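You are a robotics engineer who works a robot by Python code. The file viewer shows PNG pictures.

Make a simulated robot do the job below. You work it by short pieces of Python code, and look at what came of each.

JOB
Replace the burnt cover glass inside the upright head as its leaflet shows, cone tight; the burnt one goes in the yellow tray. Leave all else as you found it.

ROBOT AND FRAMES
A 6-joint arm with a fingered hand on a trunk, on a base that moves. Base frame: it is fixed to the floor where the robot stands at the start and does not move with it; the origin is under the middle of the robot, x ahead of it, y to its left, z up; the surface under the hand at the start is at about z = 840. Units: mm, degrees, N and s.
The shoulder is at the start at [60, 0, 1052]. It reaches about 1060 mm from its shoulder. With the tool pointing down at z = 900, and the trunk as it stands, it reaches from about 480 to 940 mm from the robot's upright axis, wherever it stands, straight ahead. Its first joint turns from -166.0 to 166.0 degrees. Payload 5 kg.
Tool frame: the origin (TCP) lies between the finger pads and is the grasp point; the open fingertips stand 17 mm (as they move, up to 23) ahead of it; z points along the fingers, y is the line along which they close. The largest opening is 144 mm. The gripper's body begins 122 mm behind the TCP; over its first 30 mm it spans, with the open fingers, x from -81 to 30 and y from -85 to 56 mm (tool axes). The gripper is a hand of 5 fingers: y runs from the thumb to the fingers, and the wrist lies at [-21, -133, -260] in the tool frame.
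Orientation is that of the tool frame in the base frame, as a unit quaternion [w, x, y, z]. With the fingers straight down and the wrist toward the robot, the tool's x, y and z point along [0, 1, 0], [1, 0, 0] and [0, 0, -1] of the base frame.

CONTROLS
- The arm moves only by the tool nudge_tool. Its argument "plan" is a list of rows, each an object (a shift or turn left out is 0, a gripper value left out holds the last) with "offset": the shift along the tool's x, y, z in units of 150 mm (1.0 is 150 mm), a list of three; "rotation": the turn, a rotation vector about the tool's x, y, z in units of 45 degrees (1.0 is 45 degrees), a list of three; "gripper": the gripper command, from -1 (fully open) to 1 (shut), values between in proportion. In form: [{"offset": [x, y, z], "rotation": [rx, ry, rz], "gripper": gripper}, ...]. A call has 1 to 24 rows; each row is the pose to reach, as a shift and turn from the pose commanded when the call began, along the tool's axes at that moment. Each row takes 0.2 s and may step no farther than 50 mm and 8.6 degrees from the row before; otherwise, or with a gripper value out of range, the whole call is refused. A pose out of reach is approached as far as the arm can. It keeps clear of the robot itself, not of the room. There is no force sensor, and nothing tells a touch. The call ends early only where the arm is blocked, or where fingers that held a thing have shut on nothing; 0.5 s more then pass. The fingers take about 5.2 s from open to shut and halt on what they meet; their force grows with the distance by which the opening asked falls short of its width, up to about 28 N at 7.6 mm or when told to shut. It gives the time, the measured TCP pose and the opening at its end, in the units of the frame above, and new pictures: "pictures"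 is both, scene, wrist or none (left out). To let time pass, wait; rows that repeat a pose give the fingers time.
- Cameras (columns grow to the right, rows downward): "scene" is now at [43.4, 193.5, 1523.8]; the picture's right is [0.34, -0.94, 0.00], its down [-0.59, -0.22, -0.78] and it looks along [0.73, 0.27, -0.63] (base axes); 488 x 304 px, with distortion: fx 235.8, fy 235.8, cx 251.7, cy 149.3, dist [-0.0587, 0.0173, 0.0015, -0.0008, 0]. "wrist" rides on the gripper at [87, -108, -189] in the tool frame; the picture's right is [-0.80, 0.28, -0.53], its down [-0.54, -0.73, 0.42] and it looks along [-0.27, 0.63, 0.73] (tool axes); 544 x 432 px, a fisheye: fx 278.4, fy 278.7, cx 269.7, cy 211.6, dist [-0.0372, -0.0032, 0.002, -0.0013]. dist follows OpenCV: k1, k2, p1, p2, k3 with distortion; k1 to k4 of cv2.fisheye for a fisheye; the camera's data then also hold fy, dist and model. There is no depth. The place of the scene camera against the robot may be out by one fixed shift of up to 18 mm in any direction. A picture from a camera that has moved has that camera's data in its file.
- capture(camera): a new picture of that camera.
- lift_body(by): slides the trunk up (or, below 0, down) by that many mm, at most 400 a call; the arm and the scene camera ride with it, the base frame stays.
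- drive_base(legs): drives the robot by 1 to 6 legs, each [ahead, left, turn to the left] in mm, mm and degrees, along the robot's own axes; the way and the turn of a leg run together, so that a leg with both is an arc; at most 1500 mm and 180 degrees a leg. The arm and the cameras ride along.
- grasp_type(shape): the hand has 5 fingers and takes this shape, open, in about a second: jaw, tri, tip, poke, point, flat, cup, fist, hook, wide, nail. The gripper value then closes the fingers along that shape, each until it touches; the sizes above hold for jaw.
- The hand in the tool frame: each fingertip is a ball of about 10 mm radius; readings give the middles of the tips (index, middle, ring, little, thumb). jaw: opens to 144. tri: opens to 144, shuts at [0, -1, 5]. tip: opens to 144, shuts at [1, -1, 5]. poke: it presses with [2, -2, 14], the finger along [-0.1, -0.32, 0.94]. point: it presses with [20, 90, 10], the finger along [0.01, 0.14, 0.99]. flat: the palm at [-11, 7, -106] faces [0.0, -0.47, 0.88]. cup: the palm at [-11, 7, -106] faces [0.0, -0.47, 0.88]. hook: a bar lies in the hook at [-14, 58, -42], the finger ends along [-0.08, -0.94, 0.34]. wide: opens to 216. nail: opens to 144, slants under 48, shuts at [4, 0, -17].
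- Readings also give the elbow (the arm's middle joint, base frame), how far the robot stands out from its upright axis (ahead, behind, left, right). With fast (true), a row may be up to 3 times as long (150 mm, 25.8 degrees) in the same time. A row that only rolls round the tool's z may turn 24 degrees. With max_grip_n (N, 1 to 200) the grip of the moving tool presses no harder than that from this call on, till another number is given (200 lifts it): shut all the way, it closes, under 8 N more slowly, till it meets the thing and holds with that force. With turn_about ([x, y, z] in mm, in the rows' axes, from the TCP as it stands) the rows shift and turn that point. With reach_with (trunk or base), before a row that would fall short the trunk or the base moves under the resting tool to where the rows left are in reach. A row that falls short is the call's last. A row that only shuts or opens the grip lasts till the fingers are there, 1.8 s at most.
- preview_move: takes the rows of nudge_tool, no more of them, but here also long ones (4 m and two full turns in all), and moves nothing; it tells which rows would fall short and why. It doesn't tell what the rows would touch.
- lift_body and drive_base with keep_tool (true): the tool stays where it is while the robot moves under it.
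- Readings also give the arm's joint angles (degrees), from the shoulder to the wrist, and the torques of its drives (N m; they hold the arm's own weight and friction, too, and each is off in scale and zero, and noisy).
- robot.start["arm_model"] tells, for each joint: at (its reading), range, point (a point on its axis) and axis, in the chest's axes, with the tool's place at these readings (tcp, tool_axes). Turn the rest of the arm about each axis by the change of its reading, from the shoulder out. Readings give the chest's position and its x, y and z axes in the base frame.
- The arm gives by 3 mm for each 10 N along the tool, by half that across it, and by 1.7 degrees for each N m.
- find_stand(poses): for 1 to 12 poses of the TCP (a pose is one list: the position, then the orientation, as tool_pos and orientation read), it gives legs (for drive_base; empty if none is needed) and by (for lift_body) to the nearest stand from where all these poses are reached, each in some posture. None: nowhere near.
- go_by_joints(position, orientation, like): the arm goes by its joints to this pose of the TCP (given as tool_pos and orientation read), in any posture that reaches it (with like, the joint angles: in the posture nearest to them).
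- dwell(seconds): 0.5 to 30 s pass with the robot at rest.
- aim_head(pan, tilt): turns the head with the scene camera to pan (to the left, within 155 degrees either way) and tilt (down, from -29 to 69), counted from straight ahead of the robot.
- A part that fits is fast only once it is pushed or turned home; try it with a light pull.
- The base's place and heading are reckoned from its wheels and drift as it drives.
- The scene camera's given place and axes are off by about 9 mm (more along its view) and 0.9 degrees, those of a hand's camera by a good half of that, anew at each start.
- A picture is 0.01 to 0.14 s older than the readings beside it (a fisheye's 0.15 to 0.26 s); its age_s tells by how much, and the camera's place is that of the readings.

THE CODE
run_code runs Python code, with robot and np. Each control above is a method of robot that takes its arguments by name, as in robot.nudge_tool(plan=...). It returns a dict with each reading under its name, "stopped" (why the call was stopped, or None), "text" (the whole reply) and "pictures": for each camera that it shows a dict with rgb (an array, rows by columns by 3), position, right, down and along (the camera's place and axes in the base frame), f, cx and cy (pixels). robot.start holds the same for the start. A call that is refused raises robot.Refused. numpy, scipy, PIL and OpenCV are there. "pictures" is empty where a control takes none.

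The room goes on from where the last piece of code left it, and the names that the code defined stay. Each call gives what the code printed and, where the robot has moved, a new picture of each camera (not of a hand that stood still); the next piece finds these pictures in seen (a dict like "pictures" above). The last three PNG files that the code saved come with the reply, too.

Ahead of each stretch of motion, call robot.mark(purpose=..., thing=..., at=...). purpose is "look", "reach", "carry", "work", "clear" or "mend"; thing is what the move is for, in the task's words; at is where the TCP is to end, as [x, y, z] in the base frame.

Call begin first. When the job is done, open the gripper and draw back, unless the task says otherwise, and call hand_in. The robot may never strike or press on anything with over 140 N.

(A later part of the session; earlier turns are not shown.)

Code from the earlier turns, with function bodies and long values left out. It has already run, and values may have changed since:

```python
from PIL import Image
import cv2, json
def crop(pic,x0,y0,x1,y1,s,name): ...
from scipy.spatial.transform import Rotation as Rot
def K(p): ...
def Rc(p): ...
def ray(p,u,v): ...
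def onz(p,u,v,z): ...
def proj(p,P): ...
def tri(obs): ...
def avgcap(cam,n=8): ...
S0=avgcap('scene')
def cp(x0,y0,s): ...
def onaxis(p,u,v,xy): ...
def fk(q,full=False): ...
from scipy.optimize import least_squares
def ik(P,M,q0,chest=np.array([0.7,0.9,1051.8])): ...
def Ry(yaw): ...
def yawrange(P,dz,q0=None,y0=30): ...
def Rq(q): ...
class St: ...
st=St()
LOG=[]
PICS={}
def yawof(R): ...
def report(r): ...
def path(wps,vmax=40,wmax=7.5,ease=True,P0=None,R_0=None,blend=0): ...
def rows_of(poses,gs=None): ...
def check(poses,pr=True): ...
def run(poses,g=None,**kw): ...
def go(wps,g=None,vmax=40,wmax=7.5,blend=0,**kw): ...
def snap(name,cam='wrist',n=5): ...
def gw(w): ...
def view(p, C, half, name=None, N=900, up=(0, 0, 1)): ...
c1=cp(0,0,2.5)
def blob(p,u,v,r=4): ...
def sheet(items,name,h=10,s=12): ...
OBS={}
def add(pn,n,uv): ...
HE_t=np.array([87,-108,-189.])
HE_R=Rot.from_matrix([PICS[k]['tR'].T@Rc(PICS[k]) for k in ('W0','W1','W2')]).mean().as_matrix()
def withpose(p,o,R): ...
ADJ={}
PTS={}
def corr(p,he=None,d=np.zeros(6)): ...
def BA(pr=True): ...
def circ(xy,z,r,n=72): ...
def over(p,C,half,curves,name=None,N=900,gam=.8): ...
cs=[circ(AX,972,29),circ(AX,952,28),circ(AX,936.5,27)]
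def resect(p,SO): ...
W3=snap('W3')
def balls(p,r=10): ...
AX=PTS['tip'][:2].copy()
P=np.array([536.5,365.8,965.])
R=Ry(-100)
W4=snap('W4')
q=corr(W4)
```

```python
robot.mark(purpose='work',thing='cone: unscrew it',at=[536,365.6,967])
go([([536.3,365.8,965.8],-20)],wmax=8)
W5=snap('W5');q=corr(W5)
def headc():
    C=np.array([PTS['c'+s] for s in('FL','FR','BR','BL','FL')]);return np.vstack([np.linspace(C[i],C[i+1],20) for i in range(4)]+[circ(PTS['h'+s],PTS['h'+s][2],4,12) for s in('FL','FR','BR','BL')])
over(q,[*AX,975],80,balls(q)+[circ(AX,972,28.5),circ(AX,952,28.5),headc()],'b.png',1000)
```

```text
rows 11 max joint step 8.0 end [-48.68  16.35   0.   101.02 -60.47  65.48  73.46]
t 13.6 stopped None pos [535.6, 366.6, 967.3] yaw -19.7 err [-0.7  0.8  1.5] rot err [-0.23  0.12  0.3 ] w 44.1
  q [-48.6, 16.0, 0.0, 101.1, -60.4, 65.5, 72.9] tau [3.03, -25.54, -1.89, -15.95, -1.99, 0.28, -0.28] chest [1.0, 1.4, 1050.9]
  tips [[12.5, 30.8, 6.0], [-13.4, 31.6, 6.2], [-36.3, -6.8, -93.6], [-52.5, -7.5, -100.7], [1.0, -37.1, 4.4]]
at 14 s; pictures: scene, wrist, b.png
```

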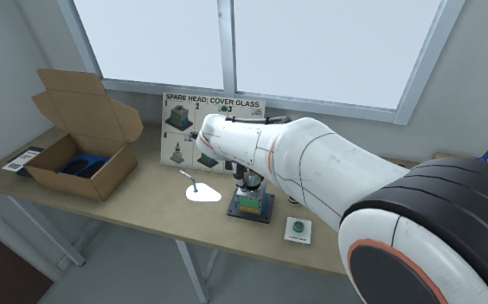

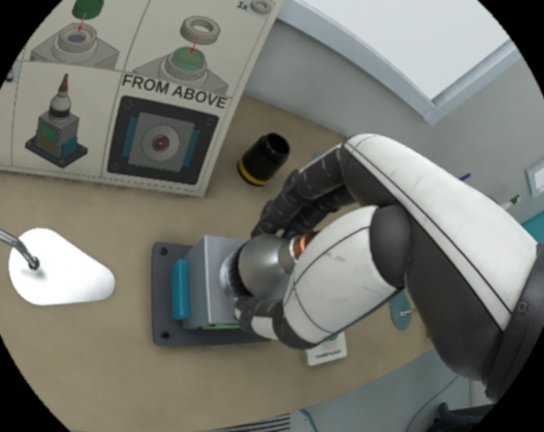

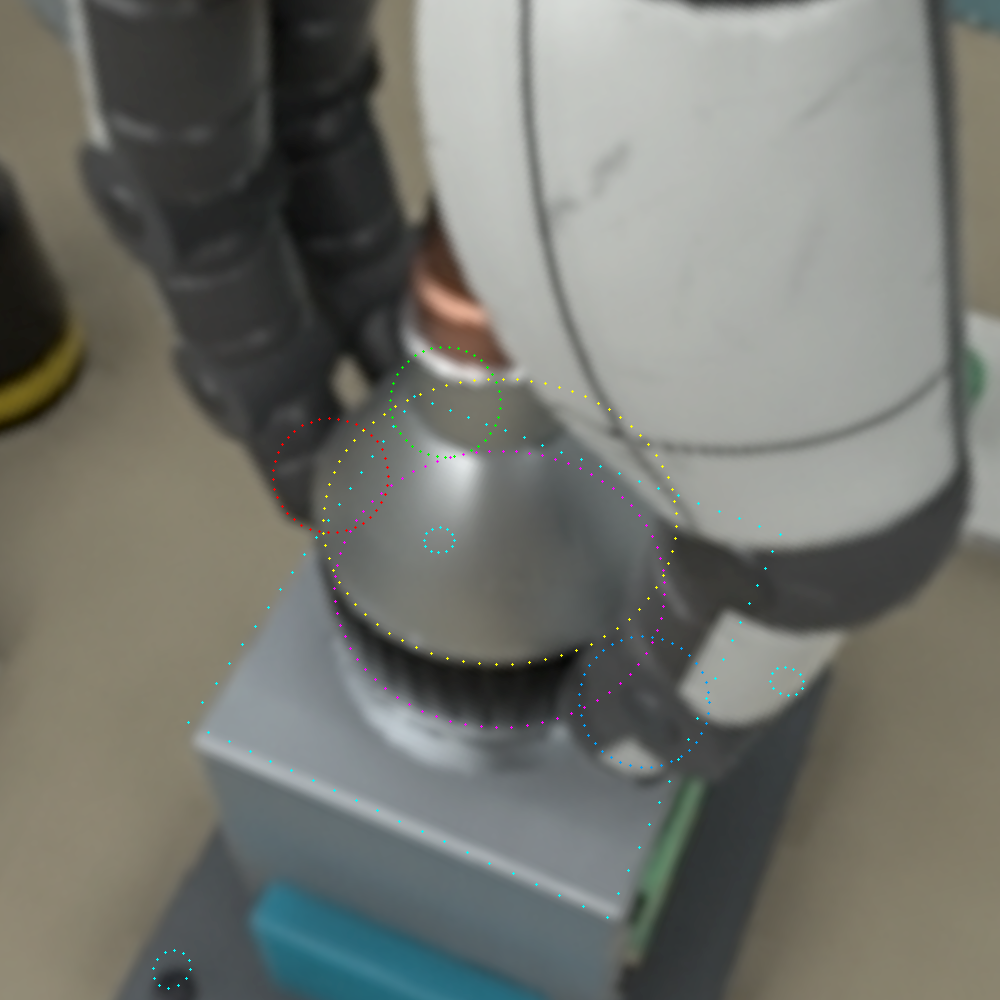

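```python
q=corr(W5)
sheet([(n,W5,proj(q,PTS[n])[0]) for n in ['hBL','hFL','cBL','cFL','lc','lBR','lTR','lTL','lBL']]+[(n,W4,proj(corr(W4),PTS[n])[0]) for n in ['hBL','hBR','cBL','cBR','lc','lBR','lTR','lBL','pBR']],'a.png')
def gam(im,g=.55): return ((im/255.)**g*255).astype(np.uint8)
Image.fromarray(np.hstack([cv2.resize(gam(p['rgb'])[225:315,210:280],None,fx=10,fy=10,interpolation=cv2.INTER_CUBIC) for p in (W4,W5)])).save('b.png')
S5=snap('S5','scene')
Image.fromarray(np.hstack([cv2.resize(p['rgb'][155:235,215:285],None,fx=10,fy=10,interpolation=cv2.INTER_CUBIC) for p in (S0,S5)])).save('c.png')
```

```text
at 14 s; pictures: a.png, b.png, c.png
```

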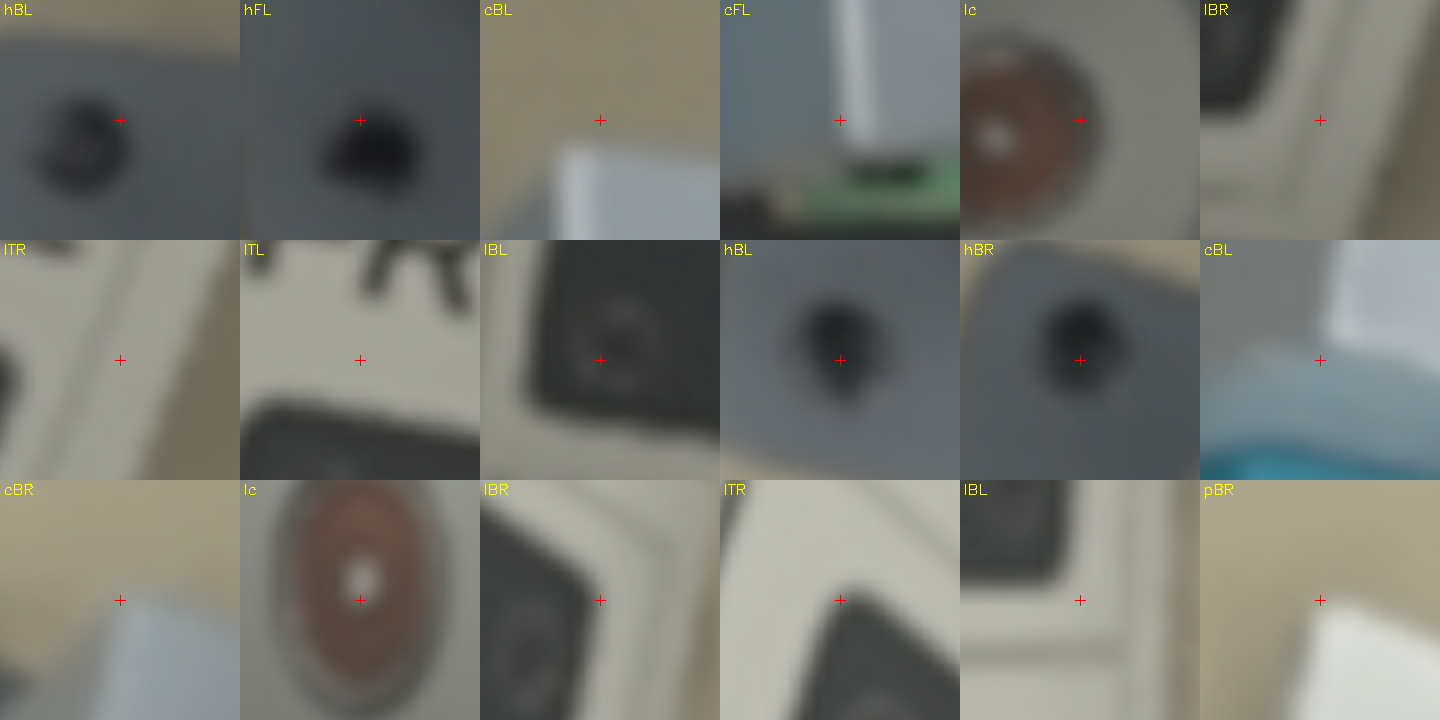

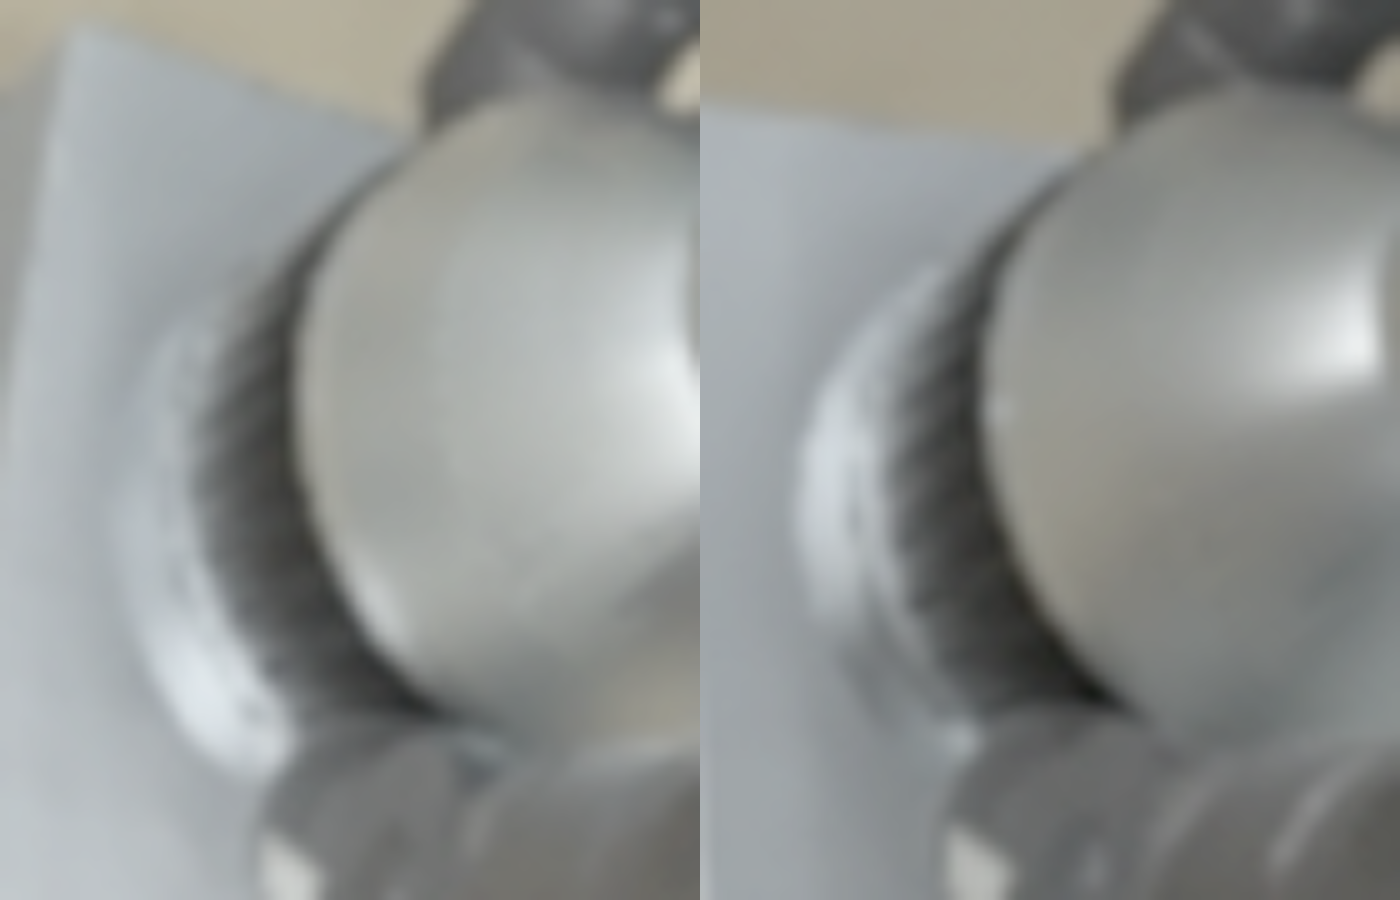

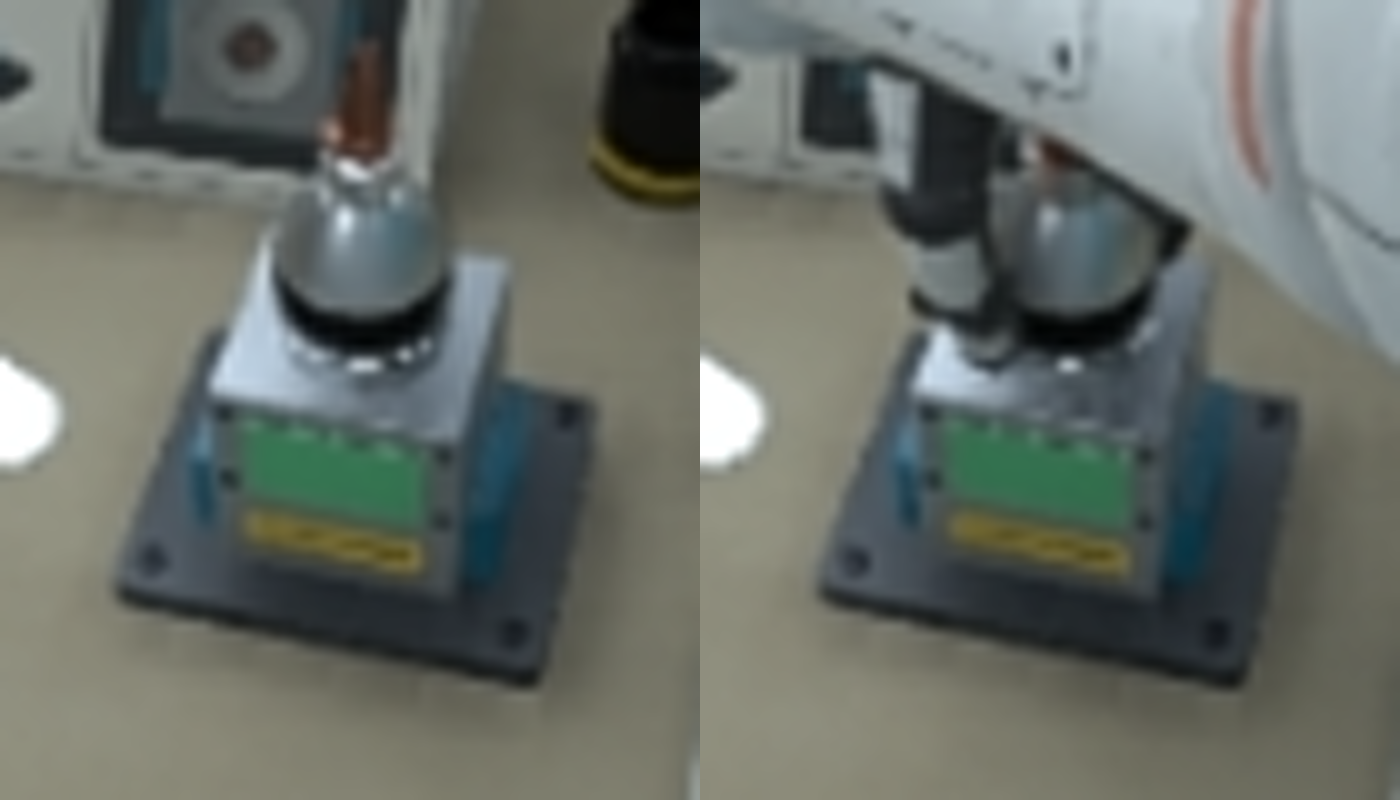

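```python
def tile2uv(p,n,u,v): return proj(corr(p),PTS[n])[0]+(np.array([u%240,v%240])-120)/12
def toolfit(p,ob,sp=3,sr=1.5):
    s=least_squares(lambda d:np.r_[d[:3]/sp,d[3:]/sr,((proj(corr(p,None,d),[PTS[n] for n in ob])-np.array(list(ob.values())))/.4).ravel()],np.zeros(6))
    q=corr(p,None,s.x);print('d',s.x,'sd',np.sqrt(np.diag(np.linalg.inv(s.jac.T@s.jac))),'true',q['aP'],'rms',s.fun[6:].std()*.4);return q
q5=toolfit(W5,{n:tile2uv(W5,n,*uv) for n,uv in dict(hBL=(80,148),hFL=(372,150),cBL=(556,138),cFL=(846,158),lc=(996,138),lBR=(1255,122),lTR=(28,350),lTL=(245,392),lBL=(519,412)).items()})
q4=toolfit(W4,{n:tile2uv(W4,n,*uv) for n,uv in dict(hBL=(840,345),hBR=(1080,345),cBL=(1322,347),cBR=(122,582),lc=(362,581),lBR=(606,573),lTR=(848,577),lBL=(1068,590),pBR=(1322,598)).items()})
def jac(q):
    P,M=fk(q);J=[]
    for i in (0,1,3,4,5,6):
        q2=np.array(q,float);q2[i]+=.01;p,m=fk(q2);J.append(np.r_[(p-P)/1000,Rot.from_matrix(m@M.T).as_rotvec()]/np.radians(.01))
    return np.array(J)
print(jac(st.last['joint angles']))
```

```text
d [ 0.4  -1.45  0.45  0.14 -0.07 -2.54] sd [0.3  0.42 0.81 0.21 0.21 0.12] true [536.64 364.42 967.43] rms 0.26766844834210796
d [ 0.14  1.12  0.04 -0.01  0.27  0.12] sd [0.33 0.27 0.48 0.13 0.22 0.08] true [535.97 364.97 966.31] rms 0.3300619384070001
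[[ 0.36 -0.48  0.    0.    0.   -1.  ]
 [-0.05 -0.06 -0.59 -0.75  0.66 -0.  ]
 [-0.27 -0.31 -0.45 -0.75  0.66 -0.  ]
 [-0.19  0.09 -0.1   0.59  0.67 -0.46]
 [-0.12 -0.19 -0.04 -0.25  0.36 -0.9 ]
 [ 0.03  0.04  0.01  0.57 -0.2  -0.8 ]]
at 14 s; pictures: none, as the robot has not moved
```

```python
r=robot.capture(camera='wrist');print(r['text'],r['pictures']['wrist']['age_s'],W5['age_s'])
print(np.abs(r['pictures']['wrist']['rgb'].astype(float)-W5['rgb']).mean())
for k in ['W1','W2','W3','W4','W5']:
    p=PICS[k];T=Rc(p)@HE_R.T;print(k,p['position']-T@HE_t-p['tP'],np.degrees(Rot.from_matrix(T@p['tR'].T).as_rotvec()))
for P,R,r in LOG:
    p,m=fk(r['joint angles']);print(p+r['chest position']-P,np.array(r['tool_pos'])-P,np.degrees(Rot.from_matrix(m@R.T).as_rotvec()))
```

```text
taken 0.223 0.223
3.5135130151597678
W1 [ 0.85  0.7  -0.82] [-0.01 -0.07  0.13]
W2 [ 0.09  0.21 -2.28] [0.09 0.04 0.02]
W3 [-0.65 -1.2  -2.25] [0.03 0.05 0.03]
W4 [-0.33 -0.7  -1.64] [ 0.12  0.07 -0.03]
W5 [ 1.27 -1.46 -0.65] [-0.04 -0.04 -0.05]
[-0.46 -1.01  2.24] [-0.1 -0.1  0.2] [-0.07 -0.03  0.  ]
[-0.94 -1.25  0.97] [-0.7 -2.1  0.4] [-0.19  0.02  0.03]
[-0.6  -1.82  2.68] [-0.3 -1.2  2. ] [ 0.25 -0.08 -0.01]
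[-0.52 -2.54  2.73] [-0.69 -0.41  2.2 ] [ 0.02 -0.29 -0.05]
[-0.18 -2.28  3.68] [-0.5 -1.6  2.1] [ 0.17 -0.31  0.04]
[-0.31 -1.16  2.58] [-0.7  0.8  1.5] [-0.08 -0.01  0.32]
at 14 s; pictures: none, as the robot has not moved
```

```python
report(robot.dwell(seconds=0.5))
W6=snap('W6');q=corr(W6)
sheet([(n,W6,proj(q,PTS[n])[0]) for n in ['hBL','hFL','cBL','cFL','lc','lBR','lTR','lTL','lBL']],'a.png')
```

```text
t 14.1 stopped None pos [535.6, 366.6, 967.3] yaw -19.8 err [-0.7  0.8  1.5] rot err [0.   0.   0.21] w 44.1
  q [-48.6, 15.9, 0.0, 101.2, -60.4, 65.4, 73.2] tau [3.05, -25.95, -2.12, -16.1, -1.99, 0.21, -0.22] chest [1.0, 1.5, 1050.9]
  tips [[12.5, 30.8, 6.0], [-13.4, 31.6, 6.2], [-36.3, -6.8, -93.6], [-52.5, -7.5, -100.7], [1.0, -37.1, 4.4]]
at 14 s; pictures: scene, wrist, a.png
```

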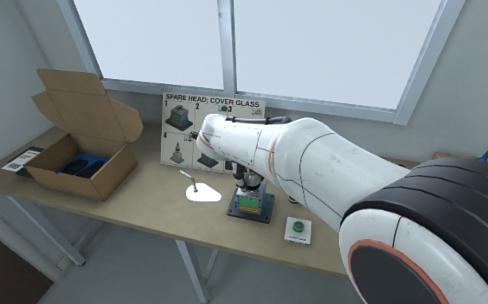

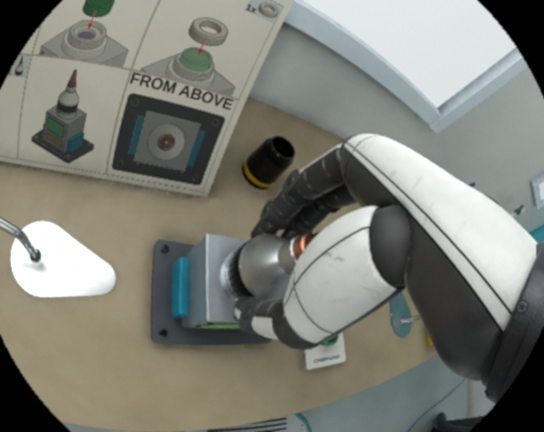

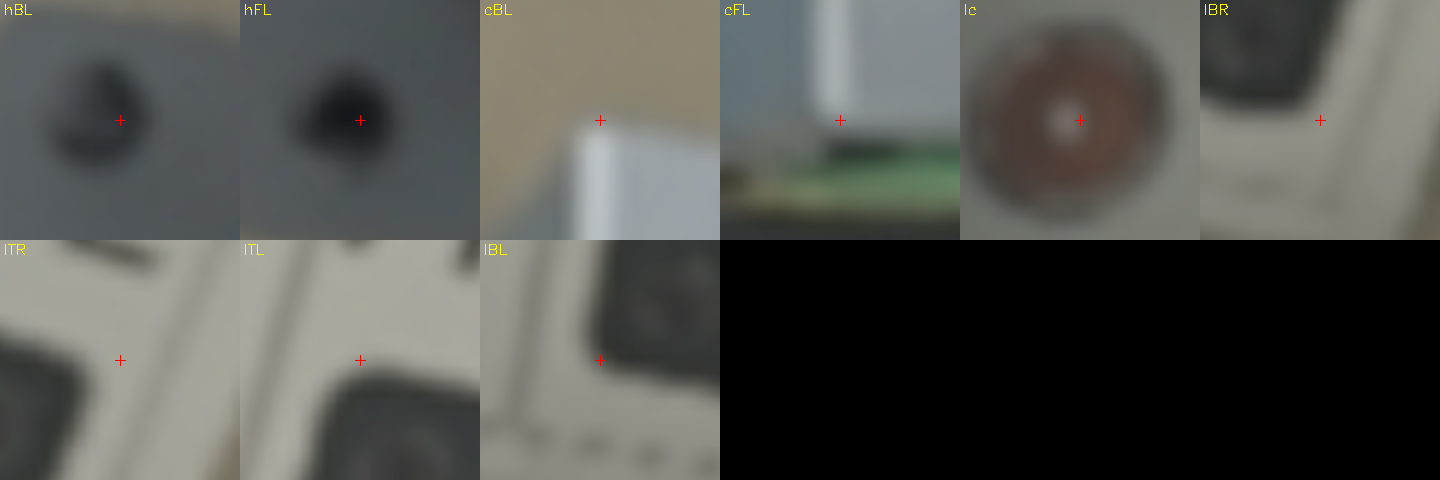

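```python
for n,uv in dict(hBL=(97,115),hFL=(346,117),cBL=(575,120),cFL=(816,126),lc=(1064,120),lBR=(1312,118),lTR=(97,356),lTL=(331,358),lBL=(583,368)).items(): add('W6',n,tile2uv(W6,n,*uv))
def snap(name,cam='wrist',n=5,wait=True):
    if wait: st.last=robot.dwell(seconds=0.5)
    p=avgcap(cam,n);p['tP']=np.array(st.last['tool_pos']);p['tR']=Rq(st.last['orientation']);p['cP']=st.P.copy();p['cR']=st.R.copy();p['tips']=st.last['fingertips'];p['tau']=st.last['joint torques'];PICS[name]=p;return p
go([([536.3,366.3,968.5],150)],wmax=8)
W7=snap('W7');q=corr(W7);report(st.last)
over(q,[*AX,975],80,balls(q)+[circ(AX,972,28.5),circ(AX,952,28.5),headc()],'b.png',1000)
```

```text
rows 23 max joint step 21.4 end [ -27.77   43.4     0.     59.4   -10.57  121.02 -165.11]
t 18.6 stopped None pos [534.4, 365.3, 968.5] yaw 138.3 err [-1.9  -0.97  0.18] rot err [ 0.21  0.09 -0.21] w 44.1
  q [-26.2, 38.1, 0.0, 68.0, -0.9, 109.1, -152.3] tau [3.31, -34.74, -2.29, -20.36, 2.14, 0.55, -0.27] chest [1.1, 1.1, 1051.0]
  tips [[12.8, 31.7, 5.9], [-13.4, 33.4, 5.4], [-36.3, -6.8, -93.6], [-52.5, -7.5, -100.7], [-0.6, -36.0, 3.4]]
t 19.4 stopped None pos [534.4, 364.9, 968.6] yaw 149.7 err [-1.9 -1.4  0.1] rot err [-0.07  0.36 -0.25] w 44.2
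  q [-27.6, 42.7, 0.0, 60.5, -10.2, 120.7, -165.0] tau [2.89, -35.79, -2.16, -19.16, 1.64, 1.19, -0.17] chest [1.3, 1.3, 1050.9]
  tips [[12.8, 31.7, 5.9], [-13.4, 33.4, 5.4], [-36.3, -6.8, -93.6], [-52.5, -7.5, -100.7], [-0.6, -36.0, 3.4]]
t 19.9 stopped None pos [534.4, 364.9, 968.6] yaw 149.7 err [-1.9 -1.4  0.1] rot err [-0.29  0.5  -0.25] w 44.2
  q [-27.6, 42.8, 0.0, 60.3, -10.4, 120.9, -164.9] tau [2.95, -35.19, -2.09, -19.21, 1.69, 1.38, -0.1] chest [1.3, 1.2, 1050.9]
  tips [[12.8, 31.7, 5.9], [-13.4, 33.4, 5.4], [-36.3, -6.8, -93.6], [-52.5, -7.5, -100.7], [-0.6, -36.0, 3.4]]
at 20 s; pictures: scene, wrist, b.png
```

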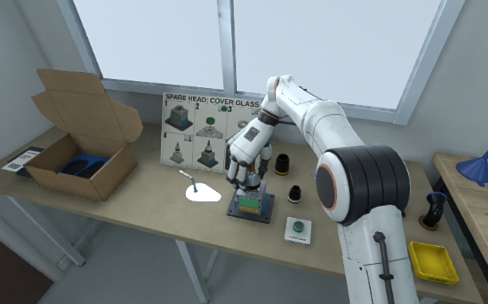

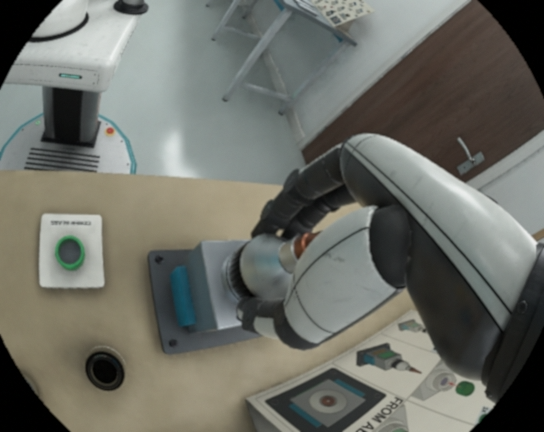

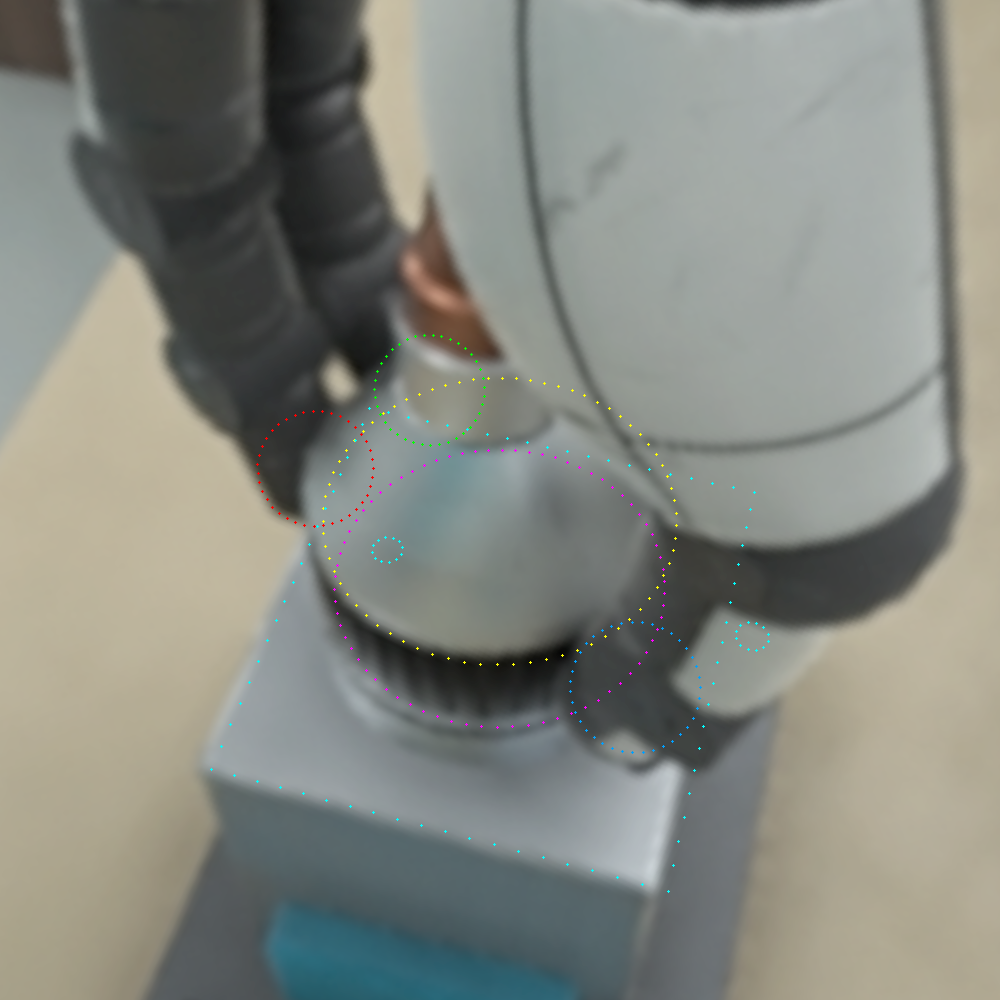

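```python
go([([536.0,366.0,972.5],150)])
W8=snap('W8');report(st.last)
Image.fromarray(np.hstack([cv2.resize(gam(p['rgb'])[225:335,195:280],None,fx=9,fy=9,interpolation=cv2.INTER_CUBIC) for p in (W7,W8)])).save('b.png')
q=corr(W7)
sheet([(n,W7,proj(q,PTS[n])[0]) for n in ['hBR','hFR','cBR','cFR','lc','lBR','lTR','lTL','lBL','pBL','pBR']],'a.png')
```

```text
rows 1 max joint step 1.1 end [ -27.8    43.18    0.     59.22  -10.84  121.55 -165.18]
t 20.4 stopped None pos [534.4, 364.9, 968.9] yaw 150.4 err [-1.6 -1.1 -3.6] rot err [-0.11  0.2   0.41] w 44.2
  q [-27.7, 42.8, 0.0, 60.2, -10.8, 121.3, -165.6] tau [3.0, -39.06, -2.27, -21.25, 2.19, 2.01, 0.04] chest [0.8, 3.4, 1050.5]
  tips [[12.8, 31.7, 5.9], [-13.4, 33.4, 5.4], [-36.3, -6.8, -93.6], [-52.5, -7.5, -100.7], [-0.6, -36.0, 3.4]]
t 20.9 stopped None pos [534.4, 364.9, 968.9] yaw 150.5 err [-1.6 -1.1 -3.6] rot err [-0.27  0.24  0.51] w 44.5
  q [-27.7, 42.8, 0.0, 60.2, -10.8, 121.3, -165.7] tau [3.44, -39.26, -2.11, -20.77, 2.13, 1.97, -0.03] chest [0.8, 3.3, 1050.6]
  tips [[11.1, 31.7, 5.9], [-13.4, 33.4, 5.4], [-36.3, -6.8, -93.6], [-52.5, -7.5, -100.7], [-0.6, -36.0, 3.4]]
at 21 s; pictures: scene, wrist, b.png, a.png
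```

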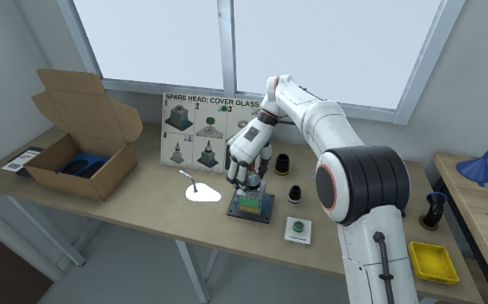

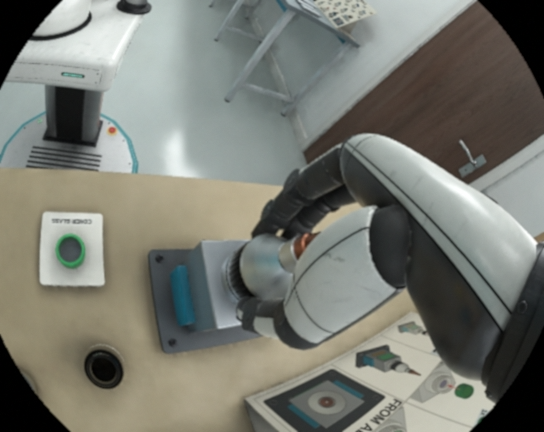

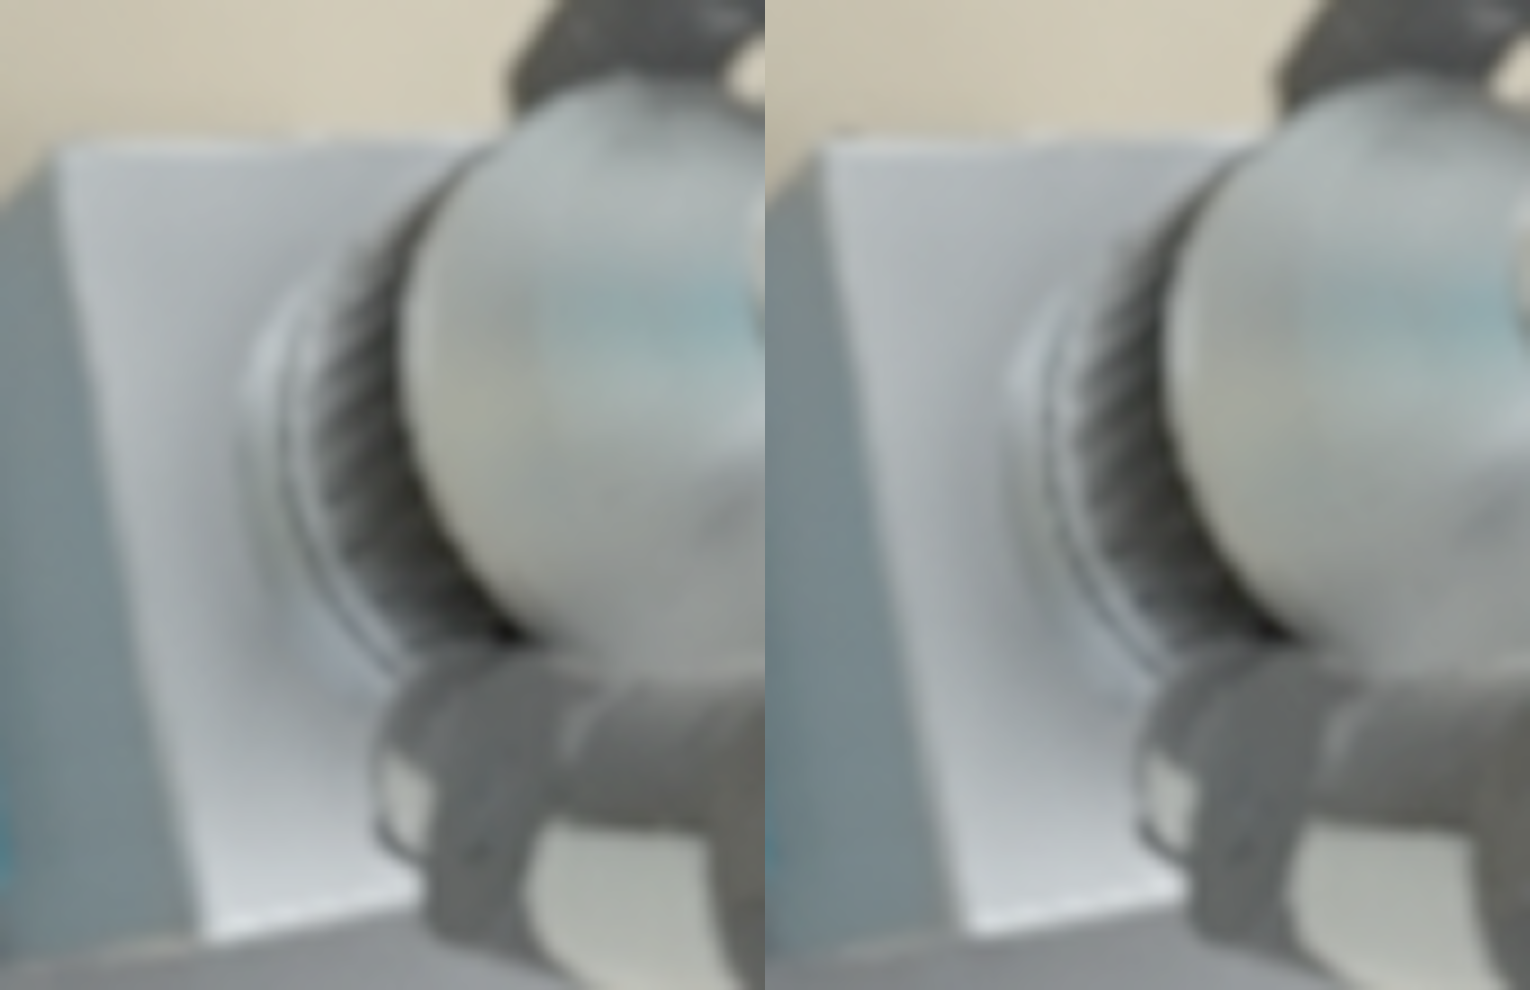

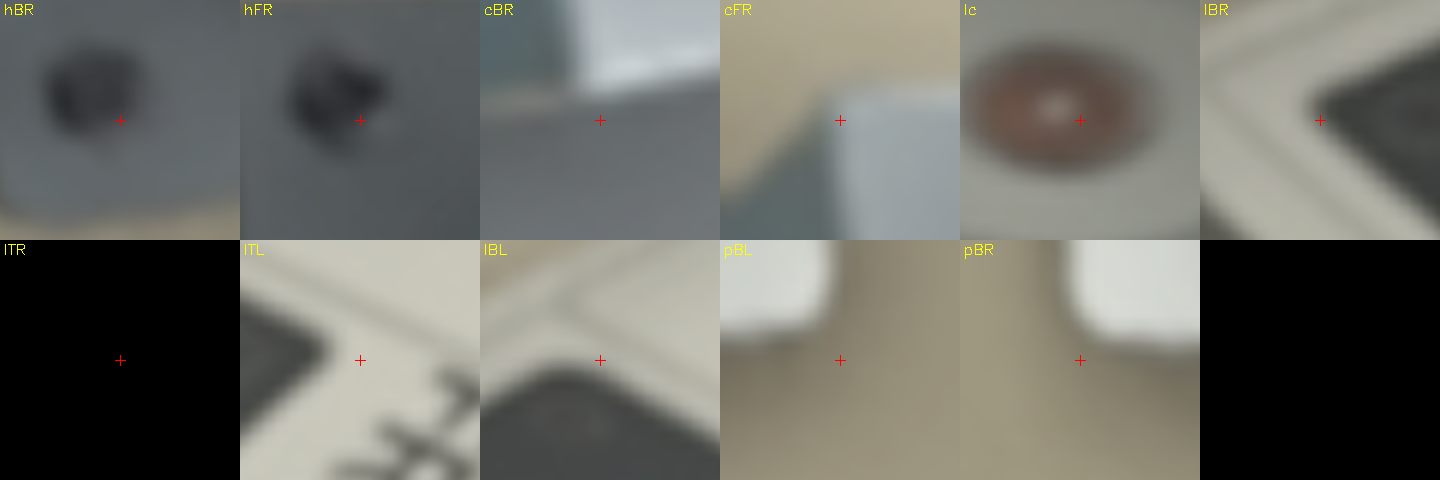

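```python
for n,uv in dict(hBR=(93,91),hFR=(335,96),cBR=(578,97),cFR=(820,84),lc=(1056,107),lBR=(1302,102),lTL=(341,350),lBL=(564,355),pBL=(828,335),pBR=(1074,342)).items(): add('W7',n,tile2uv(W7,n,*uv))
BA()
AX=PTS['tip'][:2].copy()
P=np.array([536.0,365.8,967.5])
run([(P,Ry(150)),(P,Ry(150))],g=[1.,gw(76)])
ps=[(P,Ry(y)) for y in [143]+list(np.linspace(130,-53,14))+[-60]]
assert check(ps)
run(ps)
run([(P,Ry(-60))],g=1.)
go([([536.0,365.8,972],70)],wmax=8)
```

```text
W0 [-0.02 -0.11  0.12  0.03 -0.04  0.06]
W1 [-0.12  0.5  -0.4   0.05  0.1   0.  ]
W2 [ 0.17  0.17  0.31  0.01 -0.09  0.1 ]
W3 [ 0.1  -0.37 -0.18  0.    0.02 -0.08]
W6 [-0.24 -0.5   0.03  0.    0.04 -0.05]
W7 [ 0.1   0.3   0.1   0.06 -0.02  0.01]
he [-4.23  2.58 -0.07  0.4   0.21 -0.25] sd [0.72 0.94 3.   0.14 0.09 0.16] rms 0.5460154975851079
cBL [570.51 410.67 936.47] [0.48 0.49 3.16]
cBR [578.25 328.04 936.47] [0.43 0.45 3.16]
cFL [491.59 403.22 936.47] [0.5  0.52 3.16]
cFR [499.33 320.59 936.47] [0.46 0.48 3.16]
hBL [576.8  432.11 852.4 ] [0.45 0.46 3.2 ]
hBR [588.37 307.34 852.4 ] [0.38 0.4  3.2 ]
hFL [481.38 423.16 852.41] [0.47 0.5  3.2 ]
hFR [492.97 298.41 852.41] [0.41 0.42 3.2 ]
lBL [656.19 522.11 858.83] [0.88 0.89 3.43]
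lBR [672.86 402.88 859.31] [0.74 0.64 3.36]
lTL [704.97 528.8  941.16] [1.13 1.03 3.28]
lTR [719.01 410.07 943.95] [1.04 0.78 3.36]
lc [688.58 466.06 899.68] [0.84 0.73 3.3 ]
ltop [ 814.81  407.4  1105.27] [3.69 1.3  3.56]
pBL [527.71 234.   844.96] [0.62 0.65 3.36]
pBR [534.62 154.64 846.1 ] [0.73 0.81 3.36]
tip [ 534.84  365.2  1059.27] [0.35 0.36 3.12]
t 22.8 stopped None pos [536.3, 364.0, 970.1] yaw 150.3 err [ 0.3 -1.8  2.6] rot err [-0.1  -0.06  0.26] w 76.8
  q [-27.7, 42.8, 0.0, 60.2, -10.7, 121.0, -165.5] tau [1.57, -33.82, -2.01, -16.62, 1.93, 1.88, 0.02] chest [0.8, 3.0, 1050.6]
  tips [[12.9, 48.2, 5.7], [-13.0, 47.4, 5.9], [-34.4, -11.0, -80.2], [-51.7, -10.7, -88.0], [0.8, -50.4, 3.6]]
rows 16 max joint step 38.5 end [-50.15  30.25   0.    80.56 -66.42 102.35  86.36]
t 26.1 stopped None pos [534.7, 365.1, 969.4] yaw -10.9 err [-1.3 -0.7  1.9] rot err [ 0.15 -0.18 -0.1 ] w 76.4
  q [-47.2, 12.9, 0.0, 105.0, -57.9, 57.1, 68.2] tau [2.07, -24.68, -2.08, -18.8, -1.79, -0.84, -0.04] chest [0.1, 3.2, 1050.2]
  tips [[12.9, 48.2, 5.7], [-13.0, 47.4, 5.9], [-35.3, -10.5, -78.0], [-51.0, -12.5, -88.3], [0.0, -48.5, 4.5]]
t 27.3 stopped None pos [534.8, 364.3, 969.5] yaw -60.0 err [-1.2 -1.5  2. ] rot err [ 0.31 -0.27  0.02] w 76.4
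  q [-50.2, 29.6, 0.0, 81.1, -66.2, 102.1, 86.8] tau [2.33, -29.43, -1.94, -16.71, -2.25, -0.37, 0.04] chest [0.2, 3.2, 1050.2]
  tips [[12.9, 48.2, 5.7], [-13.0, 47.4, 5.9], [-35.3, -10.5, -78.0], [-51.0, -12.5, -88.3], [0.0, -48.5, 4.5]]
t 29.2 stopped None pos [534.8, 364.4, 968.3] yaw -60.0 err [-1.2 -1.4  0.8] rot err [ 0.25 -0.05  0.02] w 47.3
  q [-50.2, 29.6, 0.0, 81.1, -66.2, 102.1, 86.6] tau [2.26, -30.76, -2.26, -17.06, -2.37, -0.54, 0.1] chest [0.1, 3.3, 1050.2]
  tips [[13.2, 31.6, 6.4], [-11.4, 31.9, 5.0], [-35.6, -10.2, -86.4], [-51.1, -10.0, -94.4], [0.3, -37.9, 4.6]]
rows 18 max joint step 20.9 end [-27.06  13.95   0.   103.18  26.36  47.57 -80.34]
t 33.3 stopped None pos [536.1, 365.5, 970.6] yaw 70.0 err [ 0.1 -0.3 -1.4] rot err [-0.17 -0.32 -0.04] w 45.3
  q [-27.3, 13.5, 0.0, 103.9, 26.7, 46.8, -80.2] tau [3.16, -29.36, -1.91, -20.89, 1.32, -0.1, -0.01] chest [1.6, 2.8, 1051.6]
  tips [[13.4, 32.8, 6.2], [-11.9, 32.9, 6.3], [-35.6, -6.7, -93.2], [-52.5, -8.3, -99.4], [-0.6, -36.2, 4.1]]
at 33 s; pictures: scene, wrist
```

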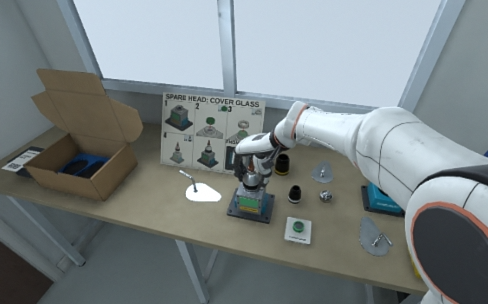

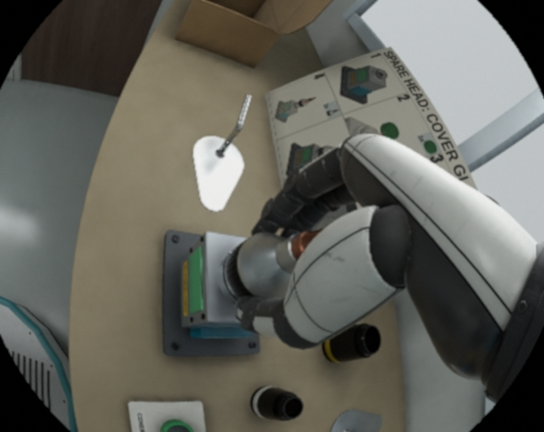

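```python
go([([536.0,365.8,975],105)],wmax=8)
W9=snap('W9');q=corr(W9)
over(q,[*AX,975],80,balls(q)+[circ(AX,972,28.5),circ(AX,952,28.5),headc()],'b.png',1000)
```

```text
rows 6 max joint step 8.5 end [ -24.37   25.46    0.     86.83   17.82   78.99 -119.13]
t 34.8 stopped None pos [535.7, 365.6, 971.0] yaw 105.2 err [-0.3 -0.2 -4. ] rot err [0.1  0.13 0.17] w 45.3
  q [-24.3, 25.4, 0.0, 87.2, 18.1, 78.9, -119.7] tau [5.14, -35.49, -1.9, -21.24, 1.68, 1.5, 0.11] chest [2.0, 3.2, 1051.6]
  tips [[13.4, 32.8, 6.2], [-12.5, 34.2, 5.8], [-35.6, -6.7, -93.2], [-52.5, -8.3, -99.4], [-1.1, -35.8, 3.8]]
at 35 s; pictures: scene, wrist, b.png
```

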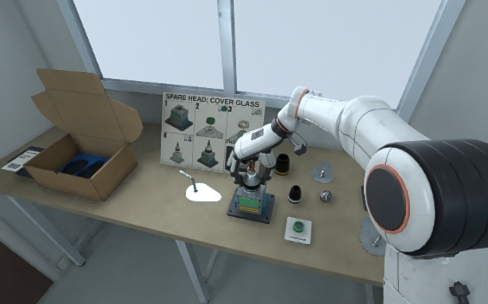

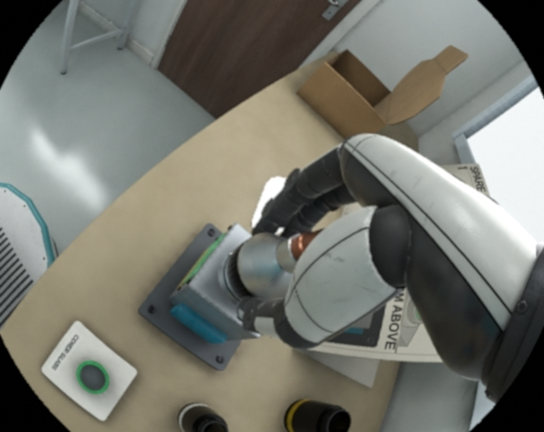

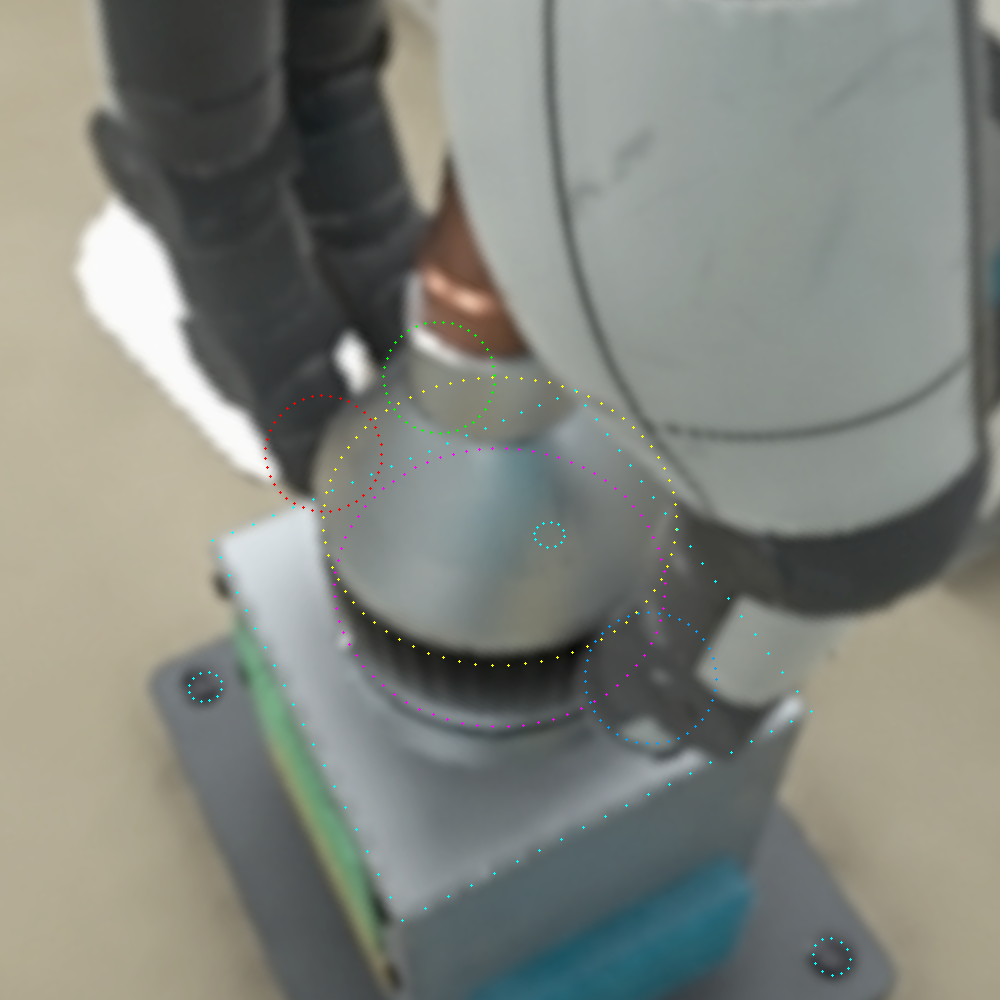

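```python
go([([536.0,365.8,974.5],153)],wmax=8)
```

```text
rows 7 max joint step 9.1 end [ -28.06   43.93    0.     57.79  -13.54  124.6  -168.98]
t 37.1 stopped None pos [534.8, 365.2, 970.8] yaw 152.9 err [-1.2 -0.6 -3.7] rot err [ 0.41 -0.02 -0.07] w 45.4
  q [-28.0, 43.4, 0.0, 58.8, -12.7, 123.6, -168.9] tau [4.83, -38.87, -2.18, -18.39, 1.12, 2.92, 0.4] chest [2.0, 3.2, 1051.6]
  tips [[13.4, 32.8, 6.2], [-12.3, 32.9, 6.2], [-35.6, -6.7, -93.2], [-52.5, -8.3, -99.4], [-1.1, -35.8, 3.8]]
at 37 s; pictures: scene, wrist
```

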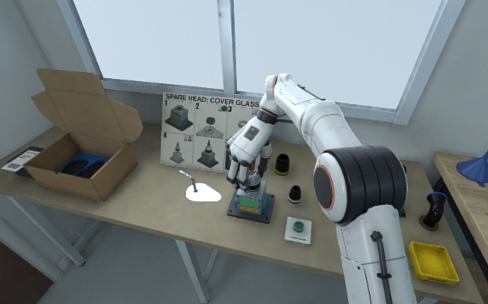

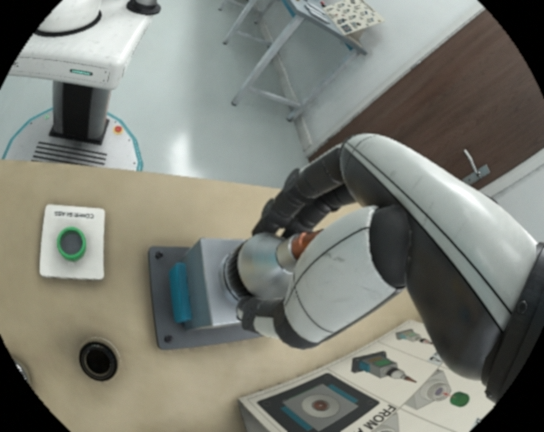

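```python
W10=snap('W10',wait=False)
def headfit(p,names=None,r=5,show=None):
    # pose of the picture against the head's bolts and the leaflet mark
    q=corr(p);ob={}
    for n in names: ob[n]=blob(p,*proj(q,PTS[n])[0],r)
    return ob
ims=[]
for p in (W4,W8,W10):
    q=corr(p);ims.append(over(q,[*AX,945],38,[circ(AX,z,28.5,36) for z in (972,952,936.5)],N=600,gam=.7))
Image.fromarray(np.hstack(ims)).save('a.png')
view(corr(W6),[735,590,1000],110,'b.png',1100)
```

```text
at 37 s; pictures: a.png, b.png
```

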